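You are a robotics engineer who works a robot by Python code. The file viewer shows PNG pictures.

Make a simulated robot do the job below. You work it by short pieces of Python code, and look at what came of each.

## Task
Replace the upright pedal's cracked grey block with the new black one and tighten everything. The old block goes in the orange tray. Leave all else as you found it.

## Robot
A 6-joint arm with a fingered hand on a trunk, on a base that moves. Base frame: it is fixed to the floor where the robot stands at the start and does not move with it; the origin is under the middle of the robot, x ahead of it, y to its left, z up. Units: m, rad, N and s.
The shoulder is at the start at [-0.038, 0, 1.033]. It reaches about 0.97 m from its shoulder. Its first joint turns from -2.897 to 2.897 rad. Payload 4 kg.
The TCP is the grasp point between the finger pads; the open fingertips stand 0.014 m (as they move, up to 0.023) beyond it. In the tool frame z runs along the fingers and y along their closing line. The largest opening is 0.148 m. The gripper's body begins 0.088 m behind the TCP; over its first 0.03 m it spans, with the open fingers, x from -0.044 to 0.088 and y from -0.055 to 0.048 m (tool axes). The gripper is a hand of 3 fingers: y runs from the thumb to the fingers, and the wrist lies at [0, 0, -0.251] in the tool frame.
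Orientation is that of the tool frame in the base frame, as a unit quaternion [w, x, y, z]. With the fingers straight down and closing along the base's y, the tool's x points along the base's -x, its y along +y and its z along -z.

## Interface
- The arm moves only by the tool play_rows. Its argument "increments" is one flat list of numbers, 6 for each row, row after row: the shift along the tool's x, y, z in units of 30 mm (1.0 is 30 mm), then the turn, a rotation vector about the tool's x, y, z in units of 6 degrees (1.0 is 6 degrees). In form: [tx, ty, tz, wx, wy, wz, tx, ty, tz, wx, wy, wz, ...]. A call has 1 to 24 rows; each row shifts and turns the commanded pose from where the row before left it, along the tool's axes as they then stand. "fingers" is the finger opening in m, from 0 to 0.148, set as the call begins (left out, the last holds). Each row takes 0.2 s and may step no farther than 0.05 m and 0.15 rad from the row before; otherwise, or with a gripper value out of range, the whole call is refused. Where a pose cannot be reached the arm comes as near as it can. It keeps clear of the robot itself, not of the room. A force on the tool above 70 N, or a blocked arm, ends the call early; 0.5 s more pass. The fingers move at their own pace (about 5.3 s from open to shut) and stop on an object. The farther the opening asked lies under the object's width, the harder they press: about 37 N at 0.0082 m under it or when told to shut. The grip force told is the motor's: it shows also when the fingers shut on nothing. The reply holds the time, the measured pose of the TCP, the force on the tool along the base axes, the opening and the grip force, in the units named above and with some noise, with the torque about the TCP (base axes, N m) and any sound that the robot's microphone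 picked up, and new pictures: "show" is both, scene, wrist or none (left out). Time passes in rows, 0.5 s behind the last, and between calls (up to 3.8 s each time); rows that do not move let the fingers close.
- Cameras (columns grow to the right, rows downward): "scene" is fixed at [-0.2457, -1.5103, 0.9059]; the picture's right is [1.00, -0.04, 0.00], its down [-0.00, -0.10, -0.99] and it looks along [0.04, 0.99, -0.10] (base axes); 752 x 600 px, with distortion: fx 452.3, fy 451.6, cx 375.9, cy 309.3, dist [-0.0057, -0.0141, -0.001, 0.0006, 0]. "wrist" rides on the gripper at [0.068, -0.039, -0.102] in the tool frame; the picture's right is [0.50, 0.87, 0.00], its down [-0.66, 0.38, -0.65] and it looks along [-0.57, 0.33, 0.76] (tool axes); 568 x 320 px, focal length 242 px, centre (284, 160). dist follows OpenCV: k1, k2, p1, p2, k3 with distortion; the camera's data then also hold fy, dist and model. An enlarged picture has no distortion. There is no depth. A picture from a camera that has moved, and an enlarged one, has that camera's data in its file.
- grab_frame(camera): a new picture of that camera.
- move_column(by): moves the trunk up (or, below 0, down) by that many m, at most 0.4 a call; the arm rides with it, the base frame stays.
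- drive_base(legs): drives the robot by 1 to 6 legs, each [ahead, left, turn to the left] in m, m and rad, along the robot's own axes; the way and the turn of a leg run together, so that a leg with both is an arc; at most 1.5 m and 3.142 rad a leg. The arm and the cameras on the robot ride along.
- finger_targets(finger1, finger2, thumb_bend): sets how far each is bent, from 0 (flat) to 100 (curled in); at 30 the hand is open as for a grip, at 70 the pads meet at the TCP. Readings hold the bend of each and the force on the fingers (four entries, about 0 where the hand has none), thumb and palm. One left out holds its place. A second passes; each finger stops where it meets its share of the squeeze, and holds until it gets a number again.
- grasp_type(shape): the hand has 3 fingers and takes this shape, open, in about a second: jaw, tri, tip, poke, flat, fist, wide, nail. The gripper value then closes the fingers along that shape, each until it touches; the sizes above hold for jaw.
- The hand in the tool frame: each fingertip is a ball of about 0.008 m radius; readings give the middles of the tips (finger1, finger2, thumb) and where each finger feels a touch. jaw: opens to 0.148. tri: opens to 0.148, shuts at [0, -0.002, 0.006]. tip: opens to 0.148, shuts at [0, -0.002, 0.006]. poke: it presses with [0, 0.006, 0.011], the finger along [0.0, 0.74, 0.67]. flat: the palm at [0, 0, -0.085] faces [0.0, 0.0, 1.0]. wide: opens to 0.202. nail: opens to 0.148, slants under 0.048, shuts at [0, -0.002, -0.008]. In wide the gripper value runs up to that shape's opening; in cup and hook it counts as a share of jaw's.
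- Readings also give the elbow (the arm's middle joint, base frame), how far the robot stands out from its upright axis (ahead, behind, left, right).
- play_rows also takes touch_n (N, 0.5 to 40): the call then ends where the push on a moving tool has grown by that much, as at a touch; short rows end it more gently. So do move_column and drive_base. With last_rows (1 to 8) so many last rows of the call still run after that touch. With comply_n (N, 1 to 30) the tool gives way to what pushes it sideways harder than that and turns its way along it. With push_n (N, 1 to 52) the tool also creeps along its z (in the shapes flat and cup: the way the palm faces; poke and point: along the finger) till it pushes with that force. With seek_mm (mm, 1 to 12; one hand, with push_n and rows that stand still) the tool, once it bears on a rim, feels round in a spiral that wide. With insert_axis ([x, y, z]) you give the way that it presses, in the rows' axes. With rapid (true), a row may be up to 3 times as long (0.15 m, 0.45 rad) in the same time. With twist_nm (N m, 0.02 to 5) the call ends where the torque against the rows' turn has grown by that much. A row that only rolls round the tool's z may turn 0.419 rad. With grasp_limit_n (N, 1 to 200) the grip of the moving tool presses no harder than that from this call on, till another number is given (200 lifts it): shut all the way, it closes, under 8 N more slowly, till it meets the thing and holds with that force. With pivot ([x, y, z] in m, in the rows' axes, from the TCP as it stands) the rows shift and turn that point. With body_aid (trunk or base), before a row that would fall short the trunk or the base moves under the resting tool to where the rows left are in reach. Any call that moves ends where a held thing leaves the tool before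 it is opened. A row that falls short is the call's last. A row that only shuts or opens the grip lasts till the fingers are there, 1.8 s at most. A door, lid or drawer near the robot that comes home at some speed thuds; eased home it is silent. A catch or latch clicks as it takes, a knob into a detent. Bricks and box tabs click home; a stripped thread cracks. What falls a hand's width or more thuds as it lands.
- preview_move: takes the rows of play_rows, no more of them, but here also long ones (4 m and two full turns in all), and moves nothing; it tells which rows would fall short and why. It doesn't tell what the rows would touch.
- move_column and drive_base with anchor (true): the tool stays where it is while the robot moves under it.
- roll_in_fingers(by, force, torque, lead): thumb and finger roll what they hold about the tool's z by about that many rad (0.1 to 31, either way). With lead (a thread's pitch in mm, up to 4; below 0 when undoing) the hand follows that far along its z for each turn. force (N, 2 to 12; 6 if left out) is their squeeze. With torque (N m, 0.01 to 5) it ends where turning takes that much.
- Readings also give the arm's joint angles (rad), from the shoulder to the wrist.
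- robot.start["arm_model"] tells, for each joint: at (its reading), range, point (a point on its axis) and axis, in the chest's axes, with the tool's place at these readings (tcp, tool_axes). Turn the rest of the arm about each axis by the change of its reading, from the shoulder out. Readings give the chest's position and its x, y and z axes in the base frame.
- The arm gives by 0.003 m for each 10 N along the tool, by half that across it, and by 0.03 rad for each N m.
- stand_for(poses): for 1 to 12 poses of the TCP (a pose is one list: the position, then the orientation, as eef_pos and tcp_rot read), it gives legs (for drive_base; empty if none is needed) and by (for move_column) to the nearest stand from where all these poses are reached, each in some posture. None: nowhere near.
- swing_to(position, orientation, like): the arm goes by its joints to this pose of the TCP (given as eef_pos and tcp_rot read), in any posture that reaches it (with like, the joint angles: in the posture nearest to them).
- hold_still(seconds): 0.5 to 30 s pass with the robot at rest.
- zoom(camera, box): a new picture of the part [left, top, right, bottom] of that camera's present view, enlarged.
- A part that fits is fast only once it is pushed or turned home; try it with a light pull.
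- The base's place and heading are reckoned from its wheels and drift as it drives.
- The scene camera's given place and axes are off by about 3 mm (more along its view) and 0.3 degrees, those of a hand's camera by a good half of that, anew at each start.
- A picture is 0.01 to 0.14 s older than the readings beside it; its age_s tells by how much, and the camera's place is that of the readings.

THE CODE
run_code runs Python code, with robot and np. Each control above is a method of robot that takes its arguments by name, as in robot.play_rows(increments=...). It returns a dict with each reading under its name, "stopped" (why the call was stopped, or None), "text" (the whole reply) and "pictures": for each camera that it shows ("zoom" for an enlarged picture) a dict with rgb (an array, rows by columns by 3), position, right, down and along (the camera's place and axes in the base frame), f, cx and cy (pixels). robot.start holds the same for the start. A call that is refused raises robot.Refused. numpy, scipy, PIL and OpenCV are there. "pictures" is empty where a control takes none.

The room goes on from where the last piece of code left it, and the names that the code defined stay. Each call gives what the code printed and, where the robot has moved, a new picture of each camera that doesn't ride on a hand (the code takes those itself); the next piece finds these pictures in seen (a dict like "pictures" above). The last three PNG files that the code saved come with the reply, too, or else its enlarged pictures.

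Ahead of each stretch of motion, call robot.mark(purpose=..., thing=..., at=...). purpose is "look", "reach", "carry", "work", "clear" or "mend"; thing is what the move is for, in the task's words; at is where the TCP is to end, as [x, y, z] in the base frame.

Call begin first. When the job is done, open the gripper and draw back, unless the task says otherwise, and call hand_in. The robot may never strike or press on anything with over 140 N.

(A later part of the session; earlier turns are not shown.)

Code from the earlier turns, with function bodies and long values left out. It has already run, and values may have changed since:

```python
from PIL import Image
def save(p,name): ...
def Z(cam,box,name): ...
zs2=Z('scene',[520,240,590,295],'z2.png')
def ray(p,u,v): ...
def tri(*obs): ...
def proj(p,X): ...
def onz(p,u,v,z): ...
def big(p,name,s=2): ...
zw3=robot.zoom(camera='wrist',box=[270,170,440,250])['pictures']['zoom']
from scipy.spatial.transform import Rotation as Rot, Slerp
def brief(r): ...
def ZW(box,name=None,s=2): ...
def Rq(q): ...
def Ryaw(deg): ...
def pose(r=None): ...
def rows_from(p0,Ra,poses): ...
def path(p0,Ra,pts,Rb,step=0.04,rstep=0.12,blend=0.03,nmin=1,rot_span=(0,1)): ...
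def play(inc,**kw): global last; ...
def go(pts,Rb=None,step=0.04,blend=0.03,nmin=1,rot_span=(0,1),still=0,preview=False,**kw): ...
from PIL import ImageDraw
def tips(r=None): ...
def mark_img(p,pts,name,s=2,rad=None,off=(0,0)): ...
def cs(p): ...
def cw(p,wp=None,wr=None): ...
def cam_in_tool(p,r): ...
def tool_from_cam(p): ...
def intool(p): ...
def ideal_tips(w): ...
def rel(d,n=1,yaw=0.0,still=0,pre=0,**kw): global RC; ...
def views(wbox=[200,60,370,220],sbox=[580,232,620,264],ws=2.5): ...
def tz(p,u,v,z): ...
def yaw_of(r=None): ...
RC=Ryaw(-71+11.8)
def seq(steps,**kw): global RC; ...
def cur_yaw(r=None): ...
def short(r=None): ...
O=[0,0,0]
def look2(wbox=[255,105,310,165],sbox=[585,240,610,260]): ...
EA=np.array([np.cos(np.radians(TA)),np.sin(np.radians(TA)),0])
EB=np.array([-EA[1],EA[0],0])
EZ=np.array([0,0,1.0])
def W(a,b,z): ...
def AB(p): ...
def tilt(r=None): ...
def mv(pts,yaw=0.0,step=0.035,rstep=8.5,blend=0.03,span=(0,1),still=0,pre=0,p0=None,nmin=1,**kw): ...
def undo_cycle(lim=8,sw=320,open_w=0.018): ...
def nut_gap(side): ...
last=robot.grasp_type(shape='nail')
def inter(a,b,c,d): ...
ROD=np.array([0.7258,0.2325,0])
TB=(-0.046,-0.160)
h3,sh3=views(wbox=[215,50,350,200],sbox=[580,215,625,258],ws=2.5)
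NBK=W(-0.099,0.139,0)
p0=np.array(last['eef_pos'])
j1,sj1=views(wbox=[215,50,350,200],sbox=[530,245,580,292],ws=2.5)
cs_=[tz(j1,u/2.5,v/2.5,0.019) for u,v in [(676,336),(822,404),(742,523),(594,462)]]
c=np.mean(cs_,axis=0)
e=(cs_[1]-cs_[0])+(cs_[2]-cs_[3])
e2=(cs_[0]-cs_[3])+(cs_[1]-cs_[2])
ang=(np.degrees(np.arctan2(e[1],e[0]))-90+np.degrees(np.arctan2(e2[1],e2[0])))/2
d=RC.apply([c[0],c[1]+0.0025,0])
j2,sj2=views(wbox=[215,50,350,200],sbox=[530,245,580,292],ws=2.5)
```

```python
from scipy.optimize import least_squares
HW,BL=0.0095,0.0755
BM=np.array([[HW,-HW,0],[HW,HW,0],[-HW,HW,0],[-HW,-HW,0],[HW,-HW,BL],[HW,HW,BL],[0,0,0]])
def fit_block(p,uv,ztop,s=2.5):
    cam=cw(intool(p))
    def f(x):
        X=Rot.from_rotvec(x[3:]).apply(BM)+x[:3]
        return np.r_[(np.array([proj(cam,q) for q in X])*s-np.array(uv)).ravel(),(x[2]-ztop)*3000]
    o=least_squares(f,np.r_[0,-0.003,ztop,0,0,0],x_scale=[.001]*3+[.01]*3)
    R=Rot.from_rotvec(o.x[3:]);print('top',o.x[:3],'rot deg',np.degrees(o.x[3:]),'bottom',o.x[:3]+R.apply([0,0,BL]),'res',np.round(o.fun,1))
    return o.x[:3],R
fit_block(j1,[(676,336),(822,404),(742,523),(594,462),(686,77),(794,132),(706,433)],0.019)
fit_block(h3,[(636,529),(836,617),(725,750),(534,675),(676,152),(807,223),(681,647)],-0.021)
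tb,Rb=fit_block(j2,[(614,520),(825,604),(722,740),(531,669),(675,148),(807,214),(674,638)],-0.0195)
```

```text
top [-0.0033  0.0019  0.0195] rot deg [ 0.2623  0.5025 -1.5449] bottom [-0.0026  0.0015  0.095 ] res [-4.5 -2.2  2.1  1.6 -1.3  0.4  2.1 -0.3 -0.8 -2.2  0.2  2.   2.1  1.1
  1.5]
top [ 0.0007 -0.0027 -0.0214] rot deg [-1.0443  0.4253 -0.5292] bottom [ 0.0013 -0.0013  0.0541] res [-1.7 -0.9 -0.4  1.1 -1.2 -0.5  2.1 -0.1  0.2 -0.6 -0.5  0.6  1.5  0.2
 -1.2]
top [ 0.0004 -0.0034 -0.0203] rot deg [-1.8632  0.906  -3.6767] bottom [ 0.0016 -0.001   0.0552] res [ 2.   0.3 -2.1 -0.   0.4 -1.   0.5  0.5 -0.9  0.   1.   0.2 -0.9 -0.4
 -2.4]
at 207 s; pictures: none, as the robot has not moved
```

```python
def seq(steps,**kw):
    global RC
    ps=[];p=np.zeros(3);R=RC
    for d,yaw,n in steps:
        for i in range(n):
            p=p+np.array(d,float)/n;R=Rot.from_euler('z',yaw/n,degrees=True)*R;ps.append((p,R))
    inc=[0.0 if abs(x)<1e-9 else x for x in rows_from(np.zeros(3),RC,ps)]
    r=play(inc,**kw)
    RC=R if (not r['stopped'] or all(y==0 for _,y,_ in steps)) else Ryaw(cur_yaw())
    return r
def mvR(pts,Rt,step=0.035,blend=0.03,span=(0,1),**kw):
    global RC
    p0=np.array(last['eef_pos']);ps=path(p0,RC,pts,Rt,step=step,blend=blend,rot_span=span)
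    r=play(rows_from(p0,RC,ps),**kw);RC=Rt;return r
Rb_=Rot.from_rotvec(np.radians([-2.0,0.45,-3.5]))
Rt=Ryaw(19.0)*Rb_.inv()
bot=np.array([0.0012,-0.001,0.0552])
T=ROD+0.975*EZ-Rt.apply(bot);print(T)
robot.mark(purpose='carry',thing="new black block",at=list(T-0.098*EZ))
p0=np.array(last['eef_pos'])
mvR([p0+0.165*EZ,T+0.02*EZ,T],Rt,blend=0.05,span=(0.15,0.9));short();print(tilt())
j3,sj3=views(wbox=[215,50,350,200],sbox=[580,215,625,258],ws=2.5)
```

```text
[0.7257 0.2355 1.0301]
t 209.9 stop None pos [0.7253, 0.2372, 1.031] yaw 15.4 j7 -1.536 F [0.4, 0.9, -0.5] M [0.03, 0.03, 0.02] w 0.0218 g 5.9 [4.8, 4.4, 0.0, 0.0, 3.4, 0.0] {}
[ 0.0263 -0.0307]
at 210 s; pictures: scene, z1.png, z2.png
```

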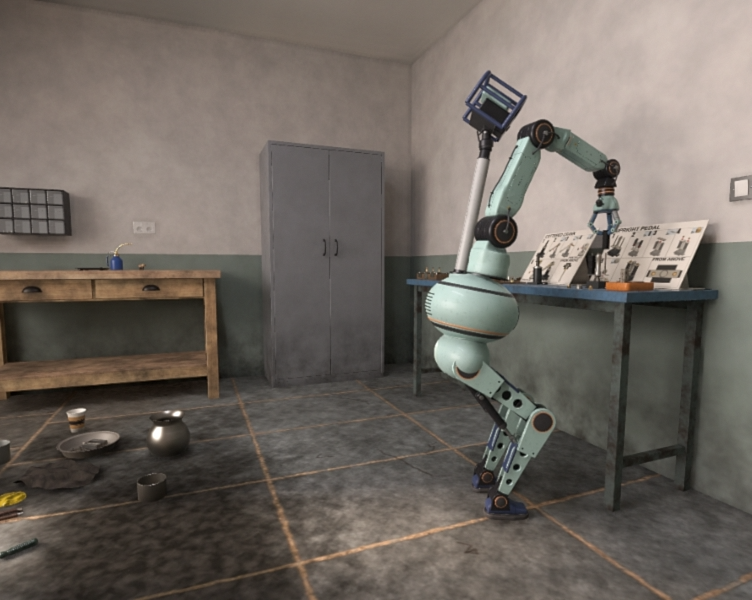

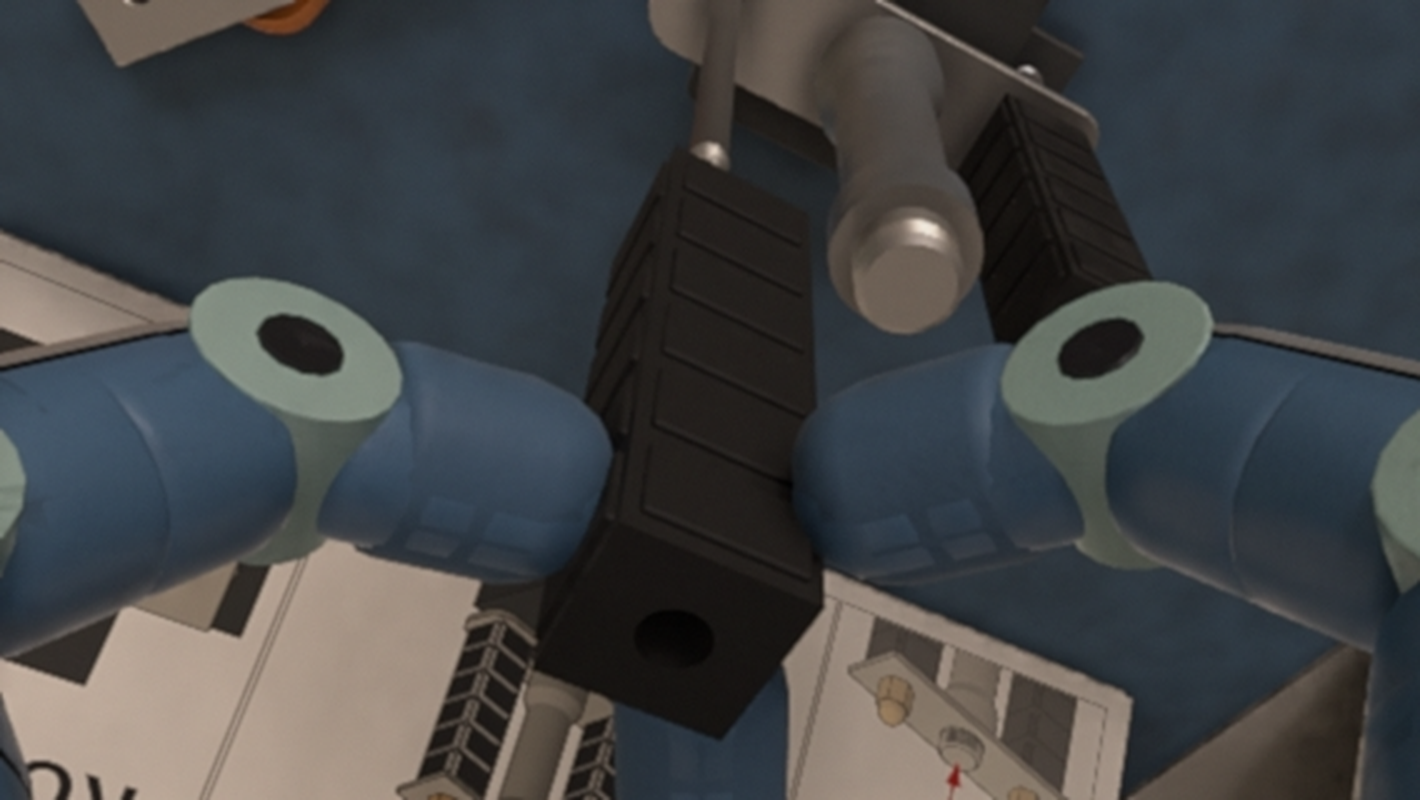

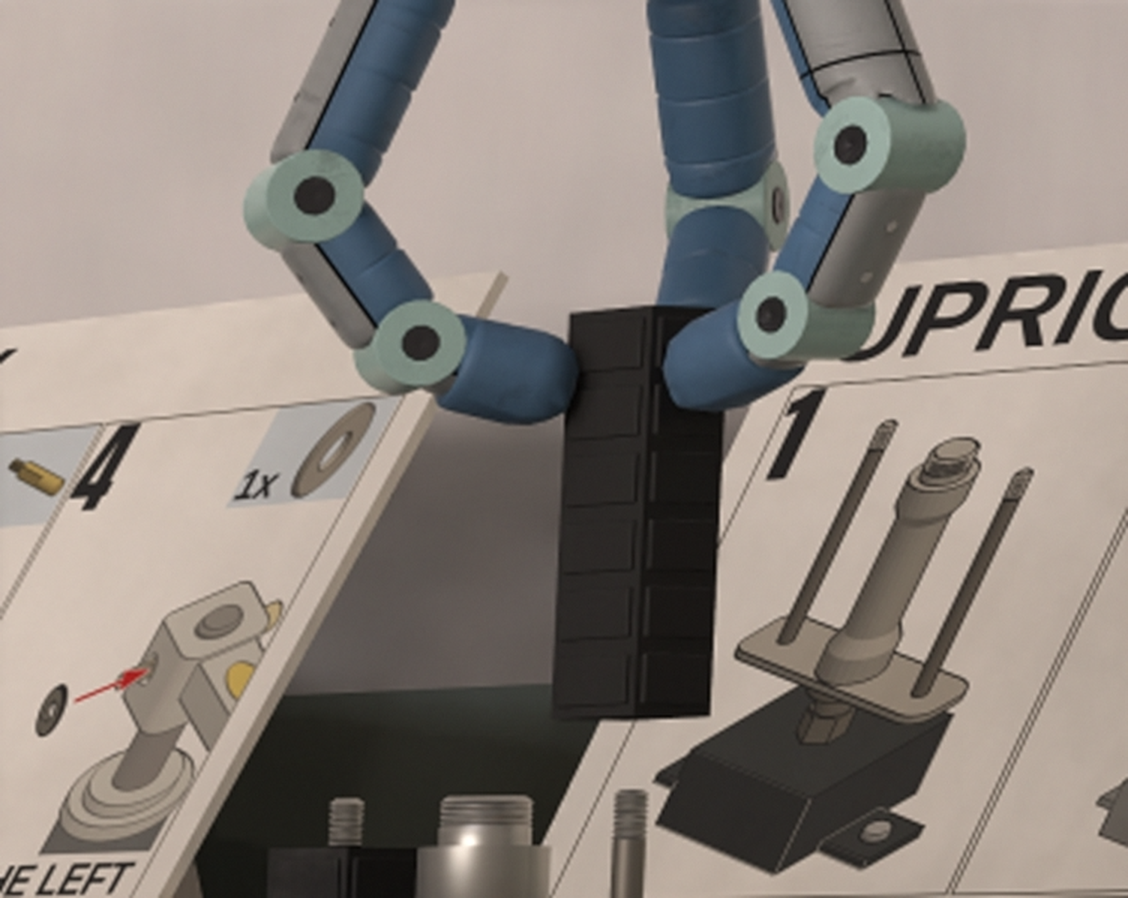

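```python
tb,Rb=fit_block(j3,[(614,520),(825,604),(722,740),(531,669),(675,147),(807,214),(674,638)],-0.0203)
bb=tb+Rb.apply([0,0,BL])
def hor(p,u,v,ref,dz,R=None,s=2.5):
    """point seen at (u,v), lying dz below tool point ref; offset from ref in pedal axes"""
    R=R or RC;o,d=ray(cw(intool(p)),u/s,v/s);o=R.apply(o-ref);d=R.apply(d);x=o+d*(-dz-o[2])/d[2]
    return np.array([x@EA,x@EB])
print('stub',hor(j3,905,286,bb,0.0145,Rq(last['tcp_rot'])),hor(j3,905,286,bb,0.0145))
tb0,Rb0=fit_block(h3,[(636,529),(836,617),(725,750),(534,675),(676,152),(807,223),(681,647)],-0.021)
print('stub old',hor(h3,884,304,tb0+Rb0.apply([0,0,BL]),0.0137,Ryaw(19)))
print(np.degrees((Rq(last['tcp_rot'])*Rb*Ryaw(19.4).inv()).as_rotvec()))
```

```text
top [ 0.0006 -0.0036 -0.0206] rot deg [-1.8698  0.8528 -3.6263] bottom [ 0.0018 -0.0011  0.0548] res [ 1.9 -0.2 -1.5  0.   0.5 -0.5 -0.1  0.7 -1.   0.3  1.2 -0.3 -0.9 -0.2
 -0.9]
stub [-0.0006  0.0307] [-0.0007  0.0307]
top [ 0.0007 -0.0027 -0.0214] rot deg [-1.0443  0.4253 -0.5292] bottom [ 0.0013 -0.0013  0.0541] res [-1.7 -0.9 -0.4  1.1 -1.2 -0.5  2.1 -0.1  0.2 -0.6 -0.5  0.6  1.5  0.2
 -1.2]
stub old [0.0005 0.0301]
[-0.2275 -0.143  -0.3728]
at 210 s; pictures: none, as the robot has not moved
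```

```python
j4=ZW([255,35,355,120])
Rm=Rq(last['tcp_rot']);cam=cw(intool(j4))
def tp(a,b,dz): return bb+Rm.inv().apply(a*EA+b*EB-dz*EZ)
im=Image.fromarray(np.clip((np.asarray(j4['rgb'])/255.)**0.6*255,0,255).astype(np.uint8)).resize((568*3,320*3),Image.LANCZOS);dr=ImageDraw.Draw(im)
def poly(P,col): dr.line([tuple(proj(cam,q)*3) for q in P],fill=col)
th=np.linspace(0,2*np.pi,40)
oa,ob=-0.0006,-0.0024
poly([tp(oa+0.0068*np.cos(t),ob+0.0331+0.0068*np.sin(t),0.0145) for t in th],(255,0,0))
poly([tp(oa+0.012*np.cos(t),ob+0.0331+0.012*np.sin(t),0.0235) for t in th],(255,0,0))
poly([tp(oa,ob,0.0137),tp(oa,ob,0.099)],(255,0,0))
poly([tp(oa+0.0027*np.cos(t),ob+0.0027*np.sin(t),0.099) for t in th],(255,0,0))
poly([tb+Rb.apply([x*HW,y*HW,BL]) for x,y in [(1,1),(1,-1),(-1,-1),(-1,1),(1,1)]],(0,255,0))
im.save('z1.png')
```

```text
at 210 s; pictures: z1.png
```

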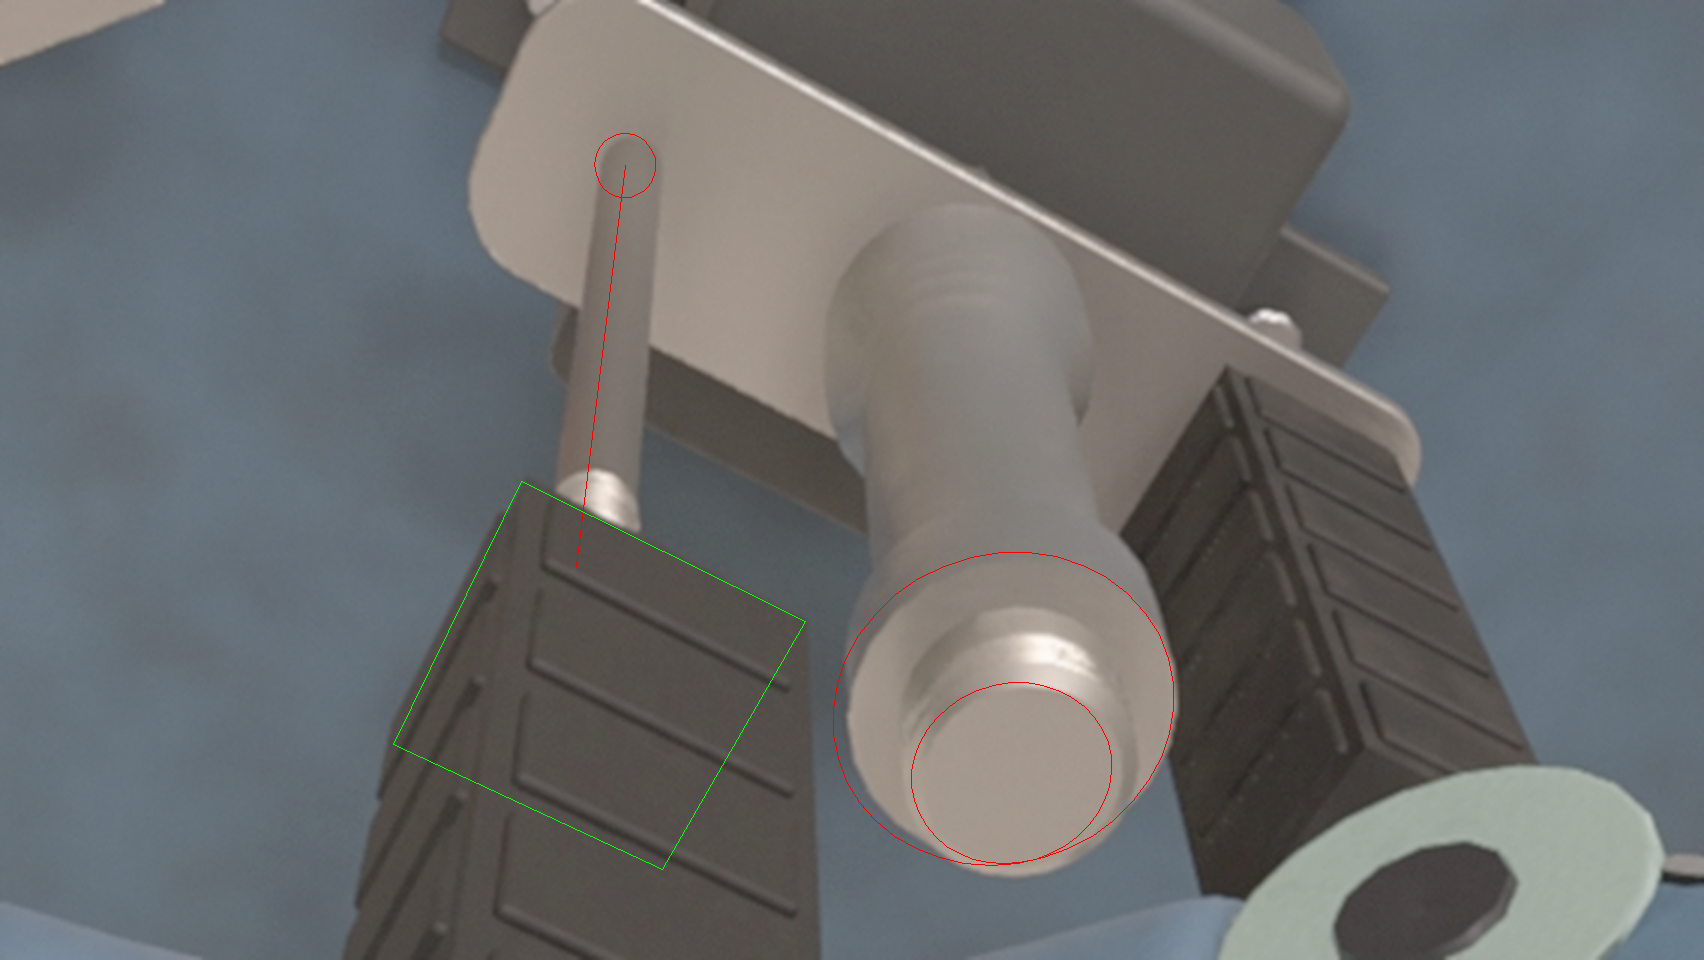

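```python
seq([(-0.0007*EA-0.0015*EB-0.005*EZ,0,1),(-0.006*EZ,0,2),(-0.012*EZ,0,5)],touch_n=2);short()
j5,sj5=views(wbox=[215,50,350,200],sbox=[580,215,625,258],ws=2.5)
```

```text
t 211.8 stop None pos [0.7255, 0.234, 1.0067] yaw 15.4 j7 -1.539 F [0.6, 0.7, -0.3] M [-0.01, 0.0, 0.01] w 0.0217 g 5.7 [4.6, 4.8, 0.1, 0.1, 3.0, 0.0] {}
at 212 s; pictures: scene, z1.png, z2.png
```

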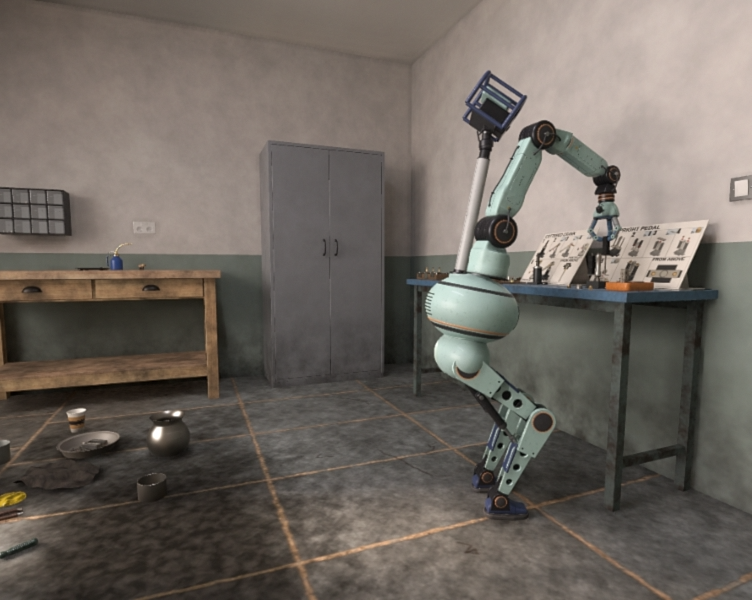

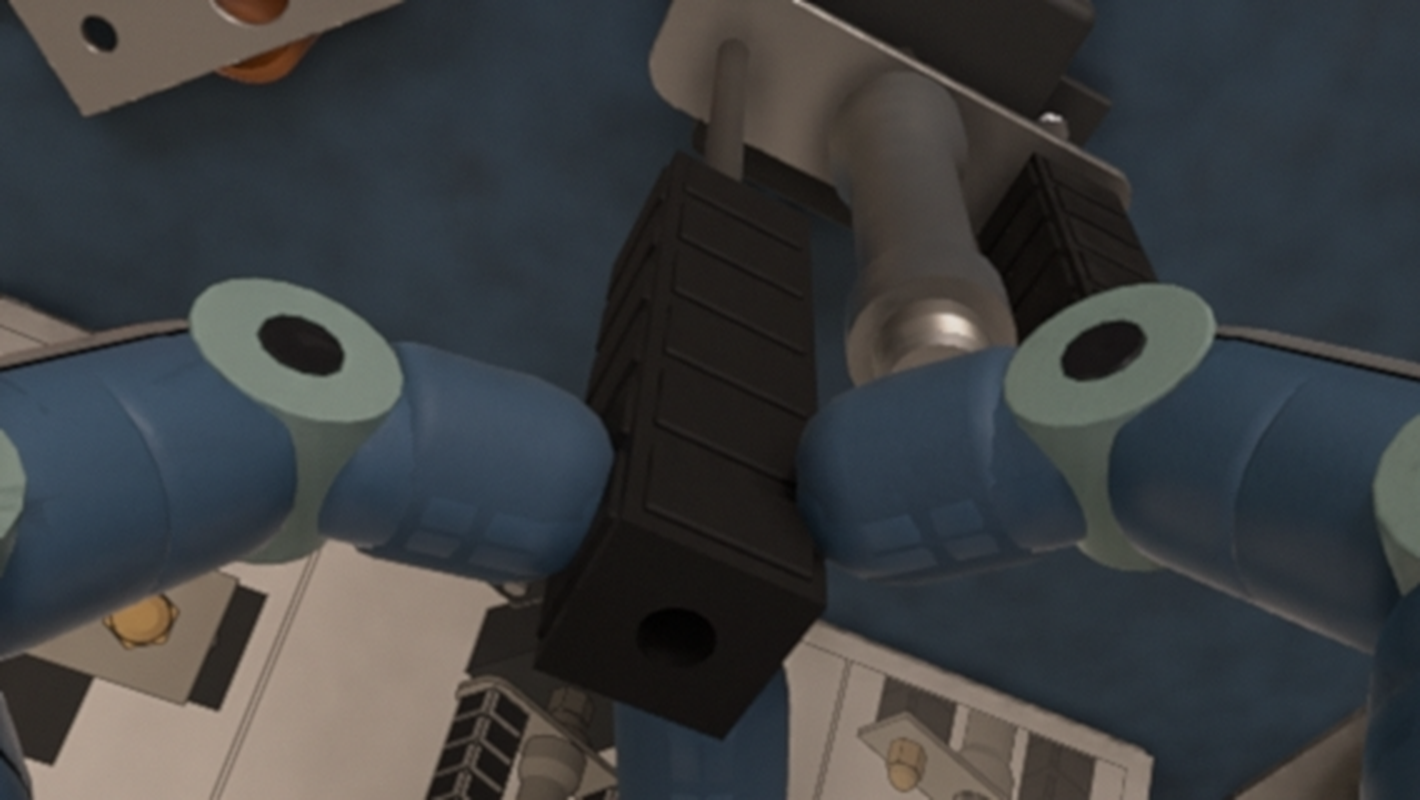

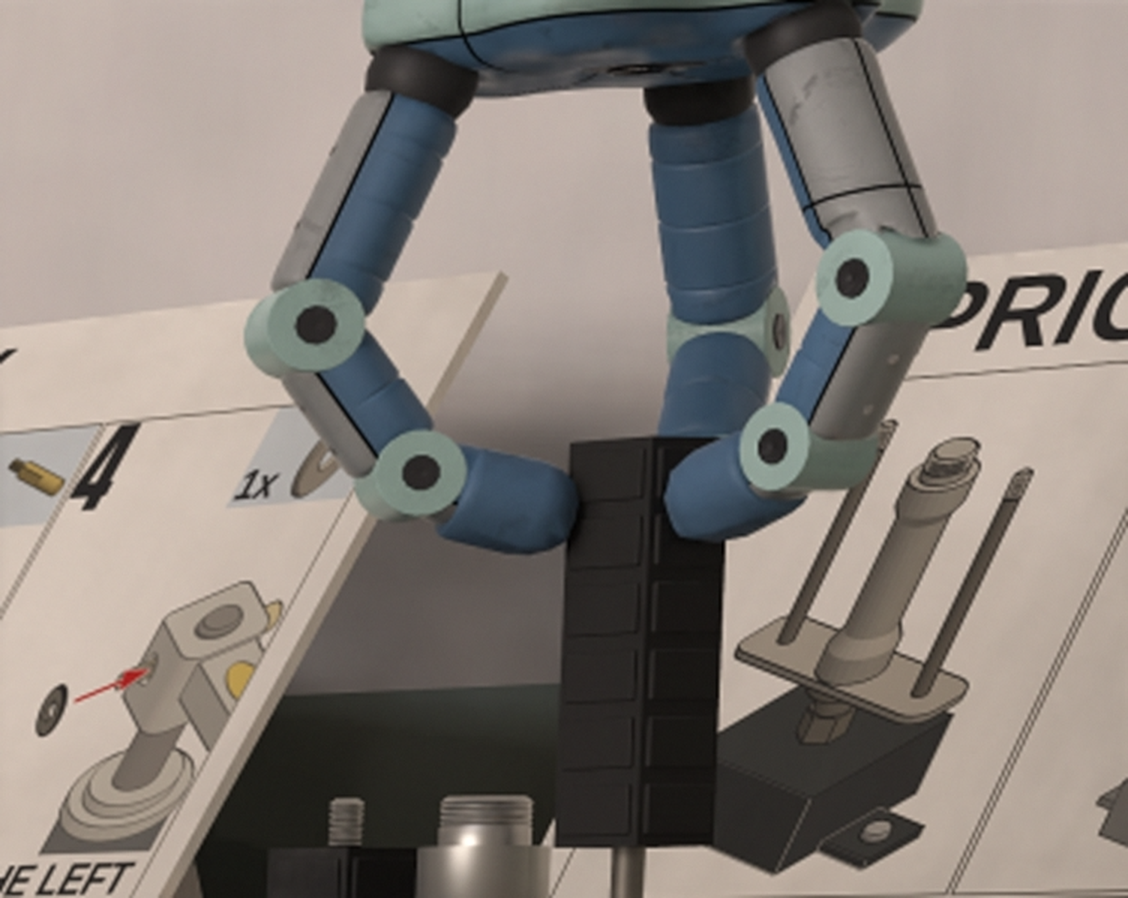

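```python
seq([(-0.020*EZ+0.0008*EB-0.0002*EA,0,4),(-0.050*EZ,0,10),(-0.009*EZ,0,6)],touch_n=2.5);short()
j6,sj6=views(wbox=[215,70,350,220],sbox=[580,232,625,275],ws=2.5)
```

```text
t 216.4 stop stopped in row 20: the force on the tool changed by as much as was asked; the commanded pose now lies on the row's line, as far along as the tool got pos [0.7245, 0.2353, 0.9319] yaw 15.4 j7 -1.522 F [-0.4, 0.1, 0.4] M [-0.03, -0.03, 0.02] w 0.0221 g 6.1 [6.0, 5.2, 0.1, 0.1, 3.7, 0.0] {}
at 216 s; pictures: scene, z1.png, z2.png
```

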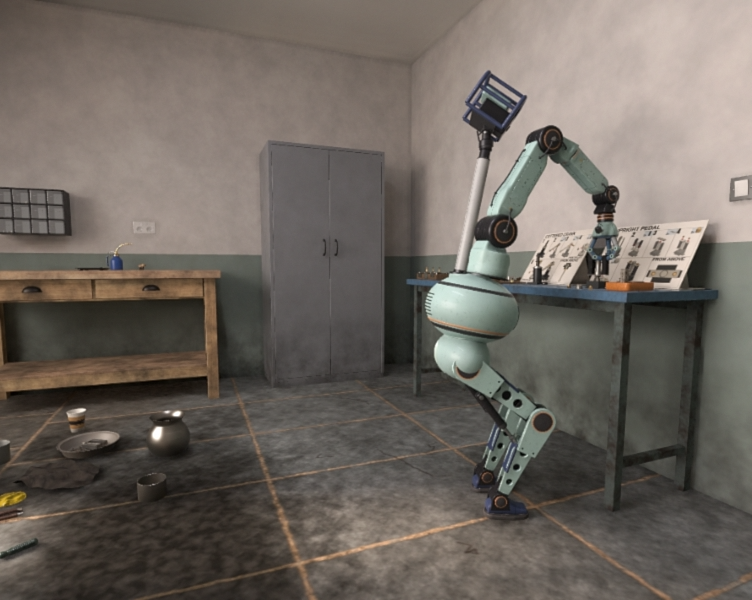

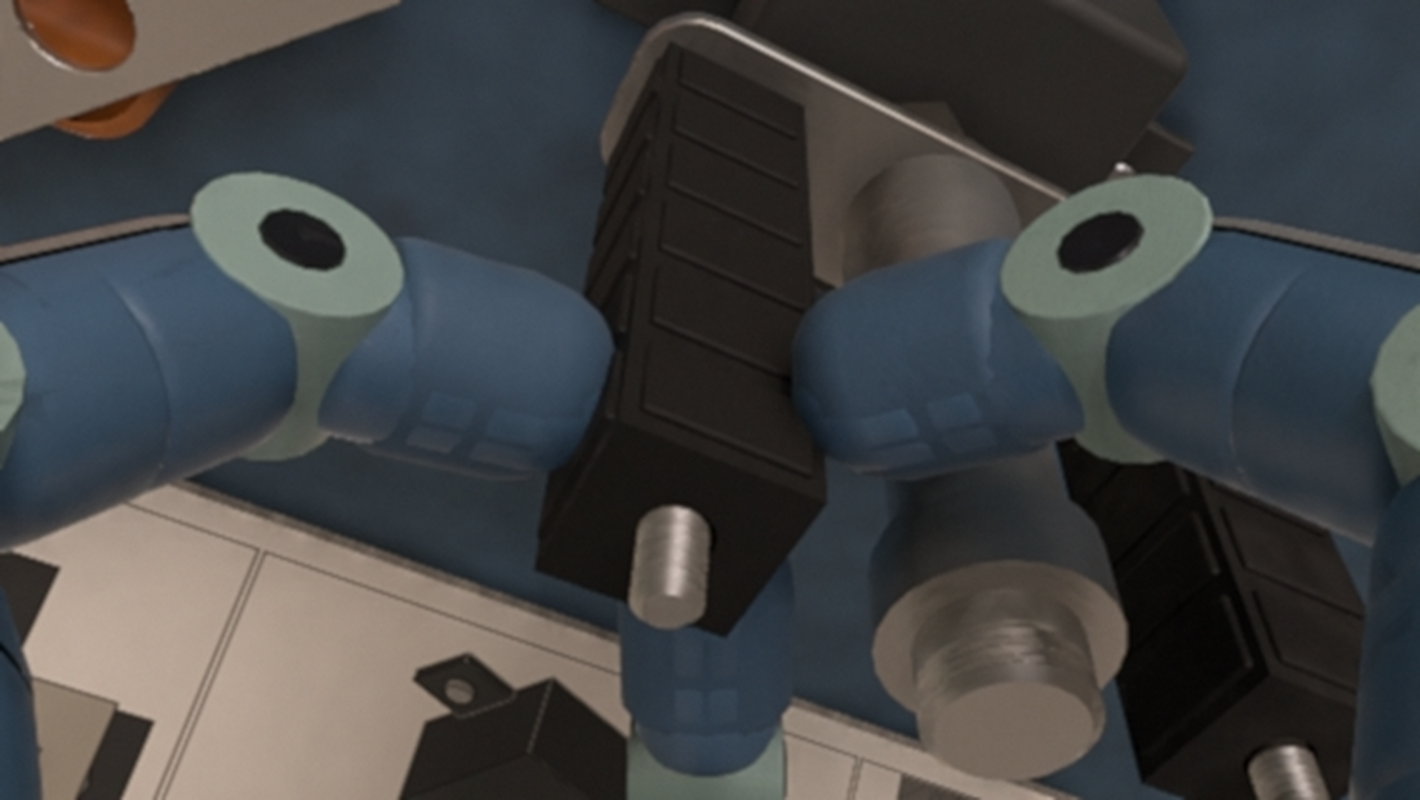

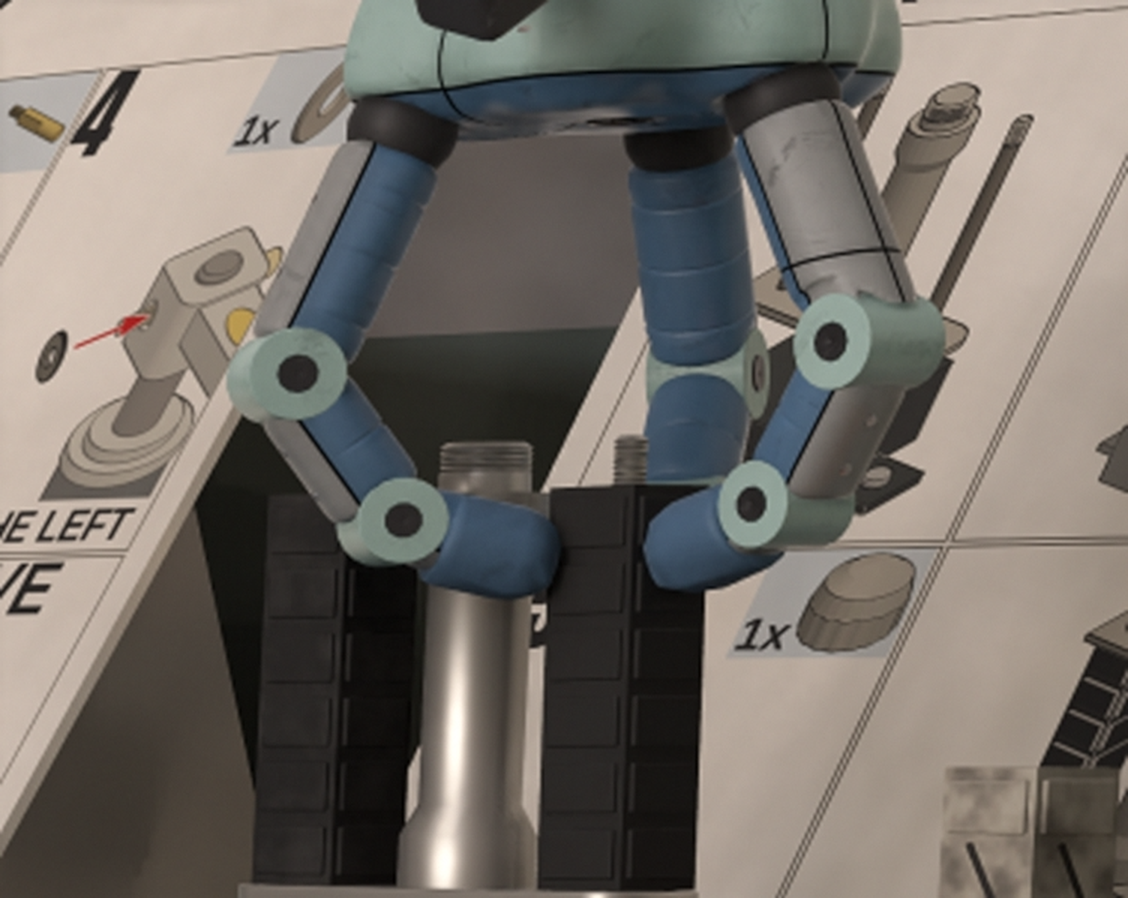

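```python
robot.mark(purpose='clear',thing="new black block",at=list(np.array(last['eef_pos'])+0.05*EZ))
seq([(O,0,1)],fingers=0.047);short()
j7=ZW([215,70,350,220],'z3.png',2.5)
PK=np.array([0.7958,0.1669,0.8422]);Rk=Ryaw(-26);ty=Rk.apply([0,1,0])
robot.mark(purpose='reach',thing="upright pedal's top plate",at=list(PK))
p0=np.array(last['eef_pos'])
mvR([p0+0.058*EZ,PK+0.001*ty+0.14*EZ,PK+0.001*ty+0.019*EZ],Rk,span=(0.2,0.6),step=0.035,blend=0.025);short();print(tilt())
g4,sg4=views(wbox=[160,20,400,220],sbox=[605,255,660,298],ws=2.5)
```

```text
t 217.4 stop None pos [0.7245, 0.2353, 0.9318] yaw 15.4 j7 -1.522 F [0.08, -0.18, 0.62] M [0.02, 0.0, 0.0] w 0.0484 g 0.0 [0.0, 0.0, 0.1, 0.1, 0.0, 0.0] {}
t 221.1 stop None pos [0.7974, 0.1666, 0.8621] yaw -26.2 j7 -1.035 F [-0.4, 0.1, 0.5] M [-0.01, 0.0, 0.0] w 0.0483 g 0.0 [0.0, 0.1, 0.0, 0.0, 0.0, 0.0] {}
[0.0063 0.0006]
at 221 s; pictures: scene, z3.png, z1.png, z2.png
```

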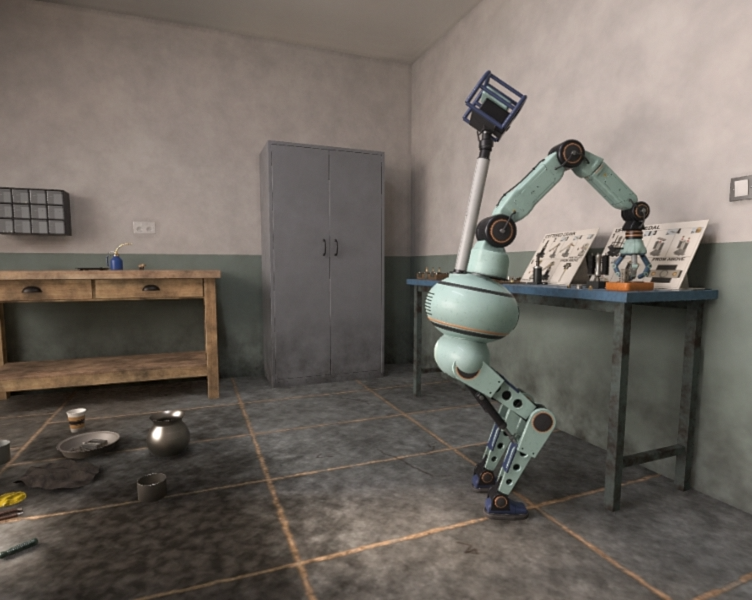

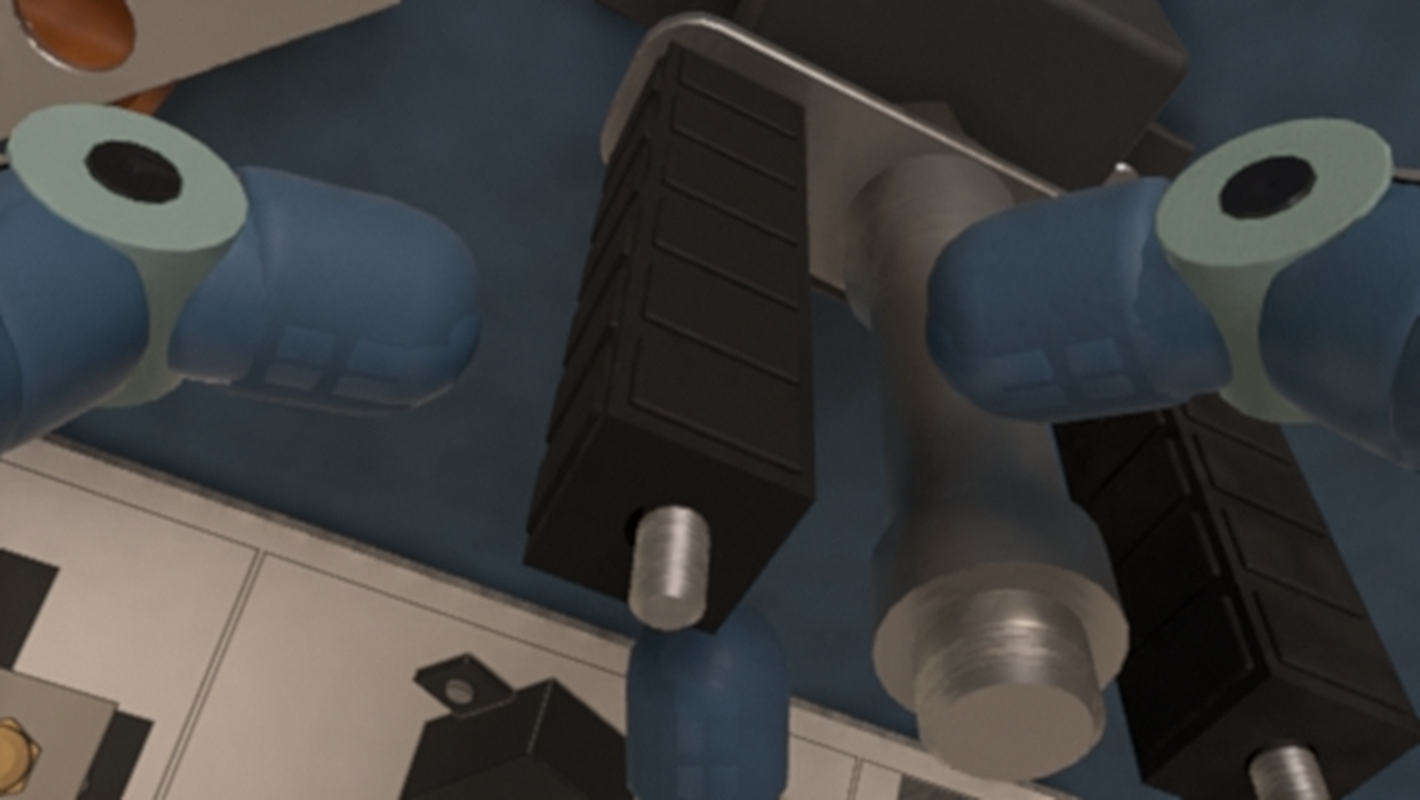

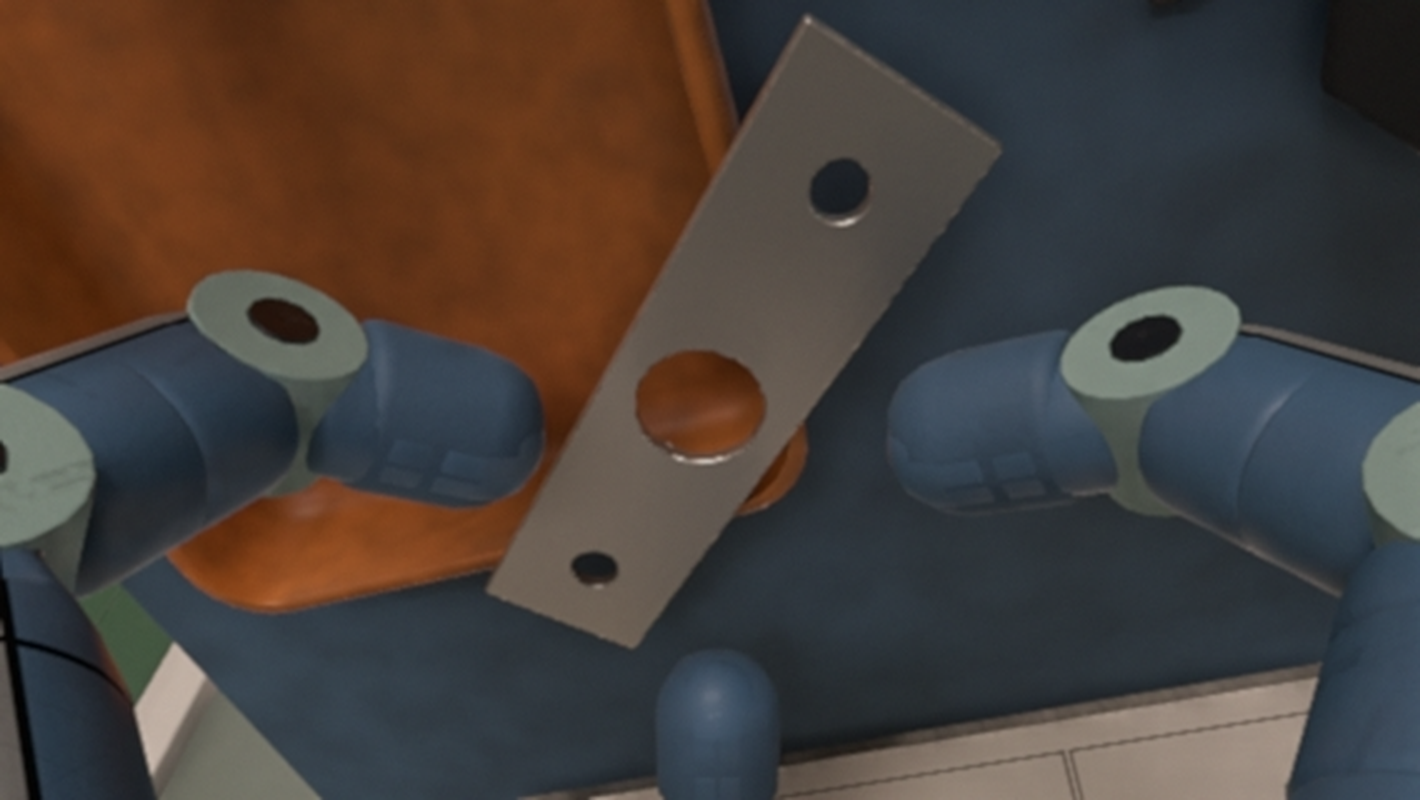

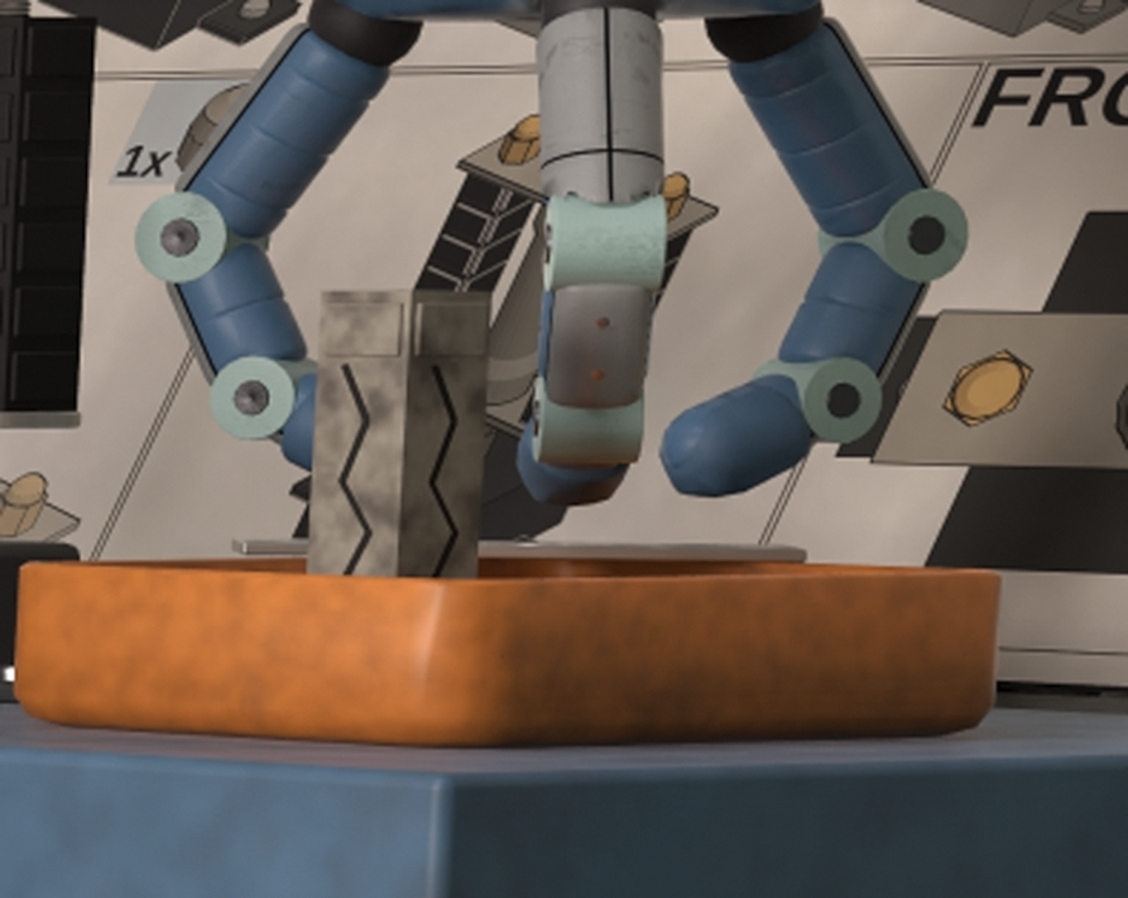

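```python
pc=[tz(g4,u/2.5,v/2.5,0.0096) for u,v in [(808,16),(1002,149),(634,649),(485,592)]];c=np.mean(pc,axis=0);print(pc,c)
d=RC.apply([c[0]-0.005,c[1]+0.0072,0]);print(d)
seq([(d-0.005*EZ,0,1),(-0.0143*EZ,0,4)],touch_n=1.5);short()
g5,sg5=views(wbox=[160,20,400,220],sbox=[605,255,660,298],ws=2.5)
```

```text
[array([ 0.053 , -0.0196,  0.0096]), array([0.0528, 0.0063, 0.0096]), array([-0.0395,  0.0065,  0.0096]), array([-0.0397, -0.0195,  0.0096])] [ 0.0066 -0.0066  0.0096]
[-0.0012  0.0013  0.    ]
t 222.4 stop None pos [0.7957, 0.1676, 0.843] yaw -26.2 j7 -1.03 F [-0.4, 0.1, 1.0] M [-0.01, 0.02, 0.02] w 0.0483 g 0.0 [0.0, 0.0, 0.0, 0.0, 0.0, 0.0] {}
at 222 s; pictures: scene, z1.png, z2.png
```

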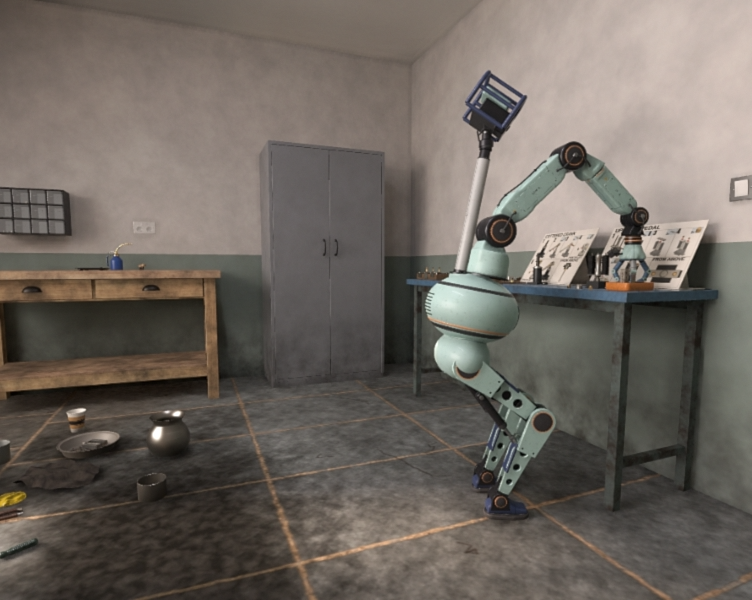

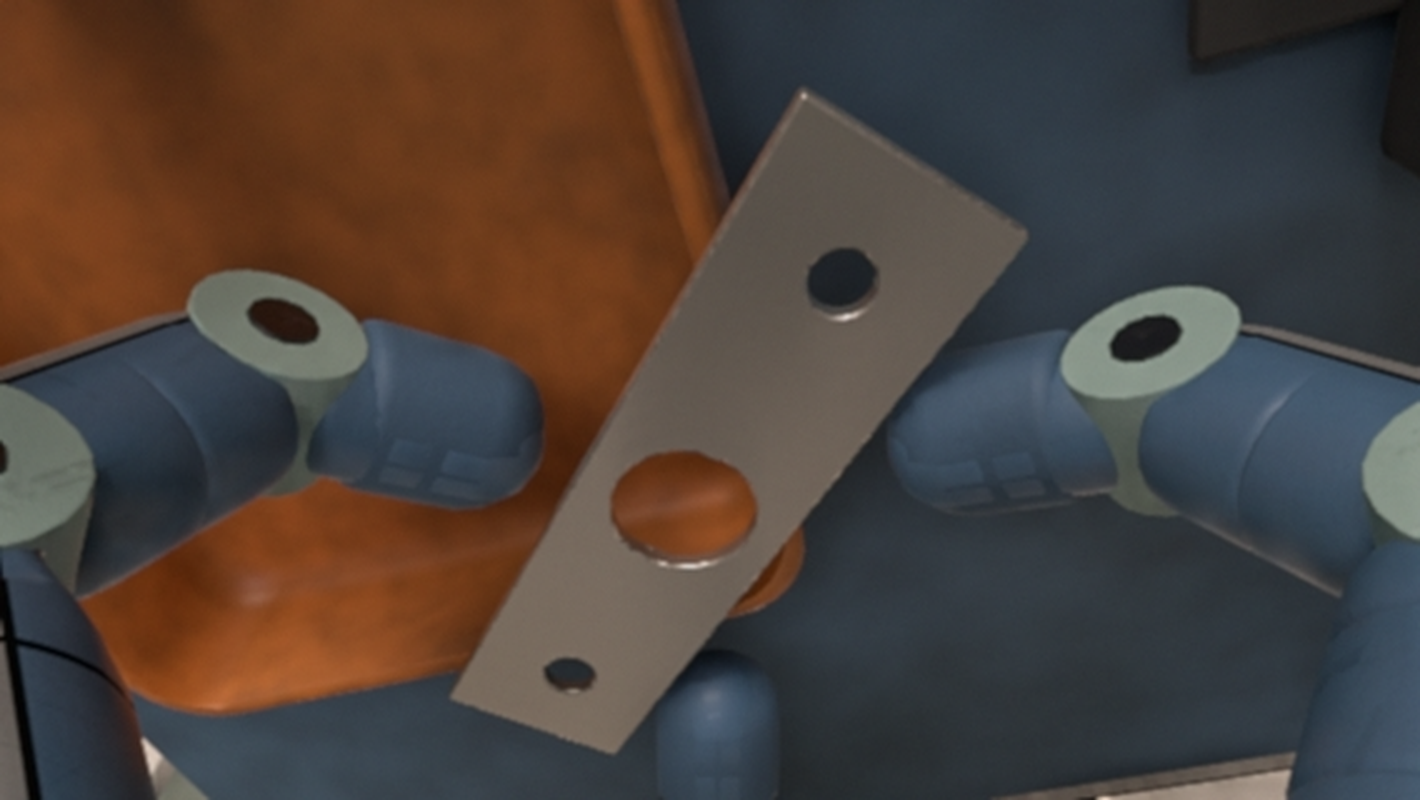

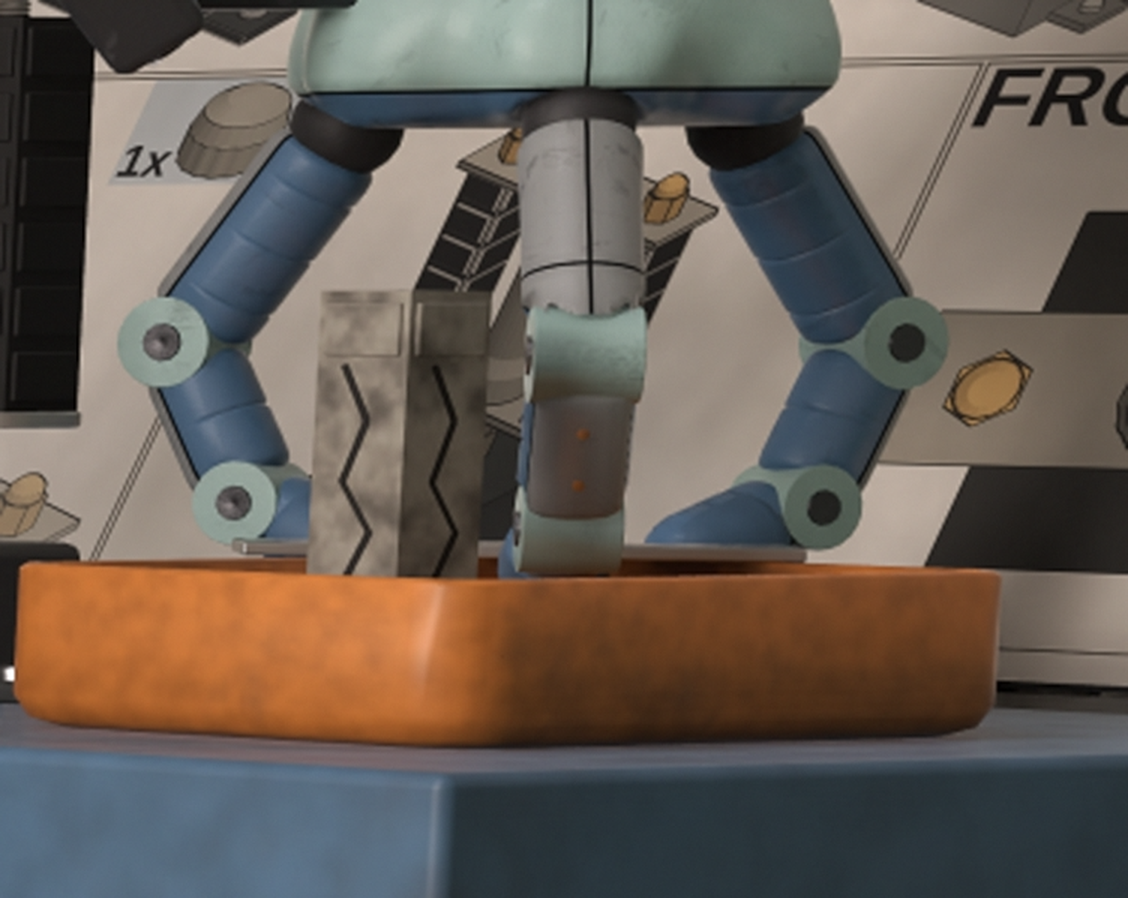

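```python
seq([(O,0,4)],fingers=0.032,grasp_limit_n=2.5);short();print(last['fingertips'],last.get('touch'))
robot.mark(purpose='carry',thing="upright pedal's top plate",at=[0.7232,0.2605,0.944])
assert last['grip_force']>1.5
seq([(0.005*EZ,0,2)]);short();print(last['fingertips'],last.get('touch'))
g6,sg6=views(wbox=[160,20,400,220],sbox=[605,255,660,298],ws=2.5)
```

```text
t 223.8 stop None pos [0.7956, 0.1676, 0.8432] yaw -26.2 j7 -1.03 F [0.01, 0.04, 0.05] M [0.02, 0.02, 0.02] w 0.0365 g 2.7 [1.4, 1.0, 0.1, 0.0, 2.1, 0.1] {}
[[0.0215, 0.0138, -0.0082], [-0.0223, 0.0138, -0.0085], [-0.0004, -0.0262, -0.0081]] [[0.0209, 0.0072, -0.0079], [-0.022, 0.0066, -0.0089], [-0.0006, -0.0197, -0.008]]
t 224.6 stop None pos [0.7964, 0.1676, 0.8471] yaw -26.2 j7 -1.031 F [-0.2, -0.2, -0.9] M [0.0, -0.01, 0.01] w 0.0364 g 2.9 [1.2, 0.9, 0.0, 0.0, 2.2, 0.1] {}
[[0.0215, 0.0138, -0.0082], [-0.0223, 0.0138, -0.0085], [-0.0004, -0.0262, -0.0081]] [[0.0217, 0.006, -0.0081], [-0.0223, 0.0066, -0.0095], [-0.0002, -0.02, -0.0078]]
at 225 s; pictures: scene, z1.png, z2.png
```

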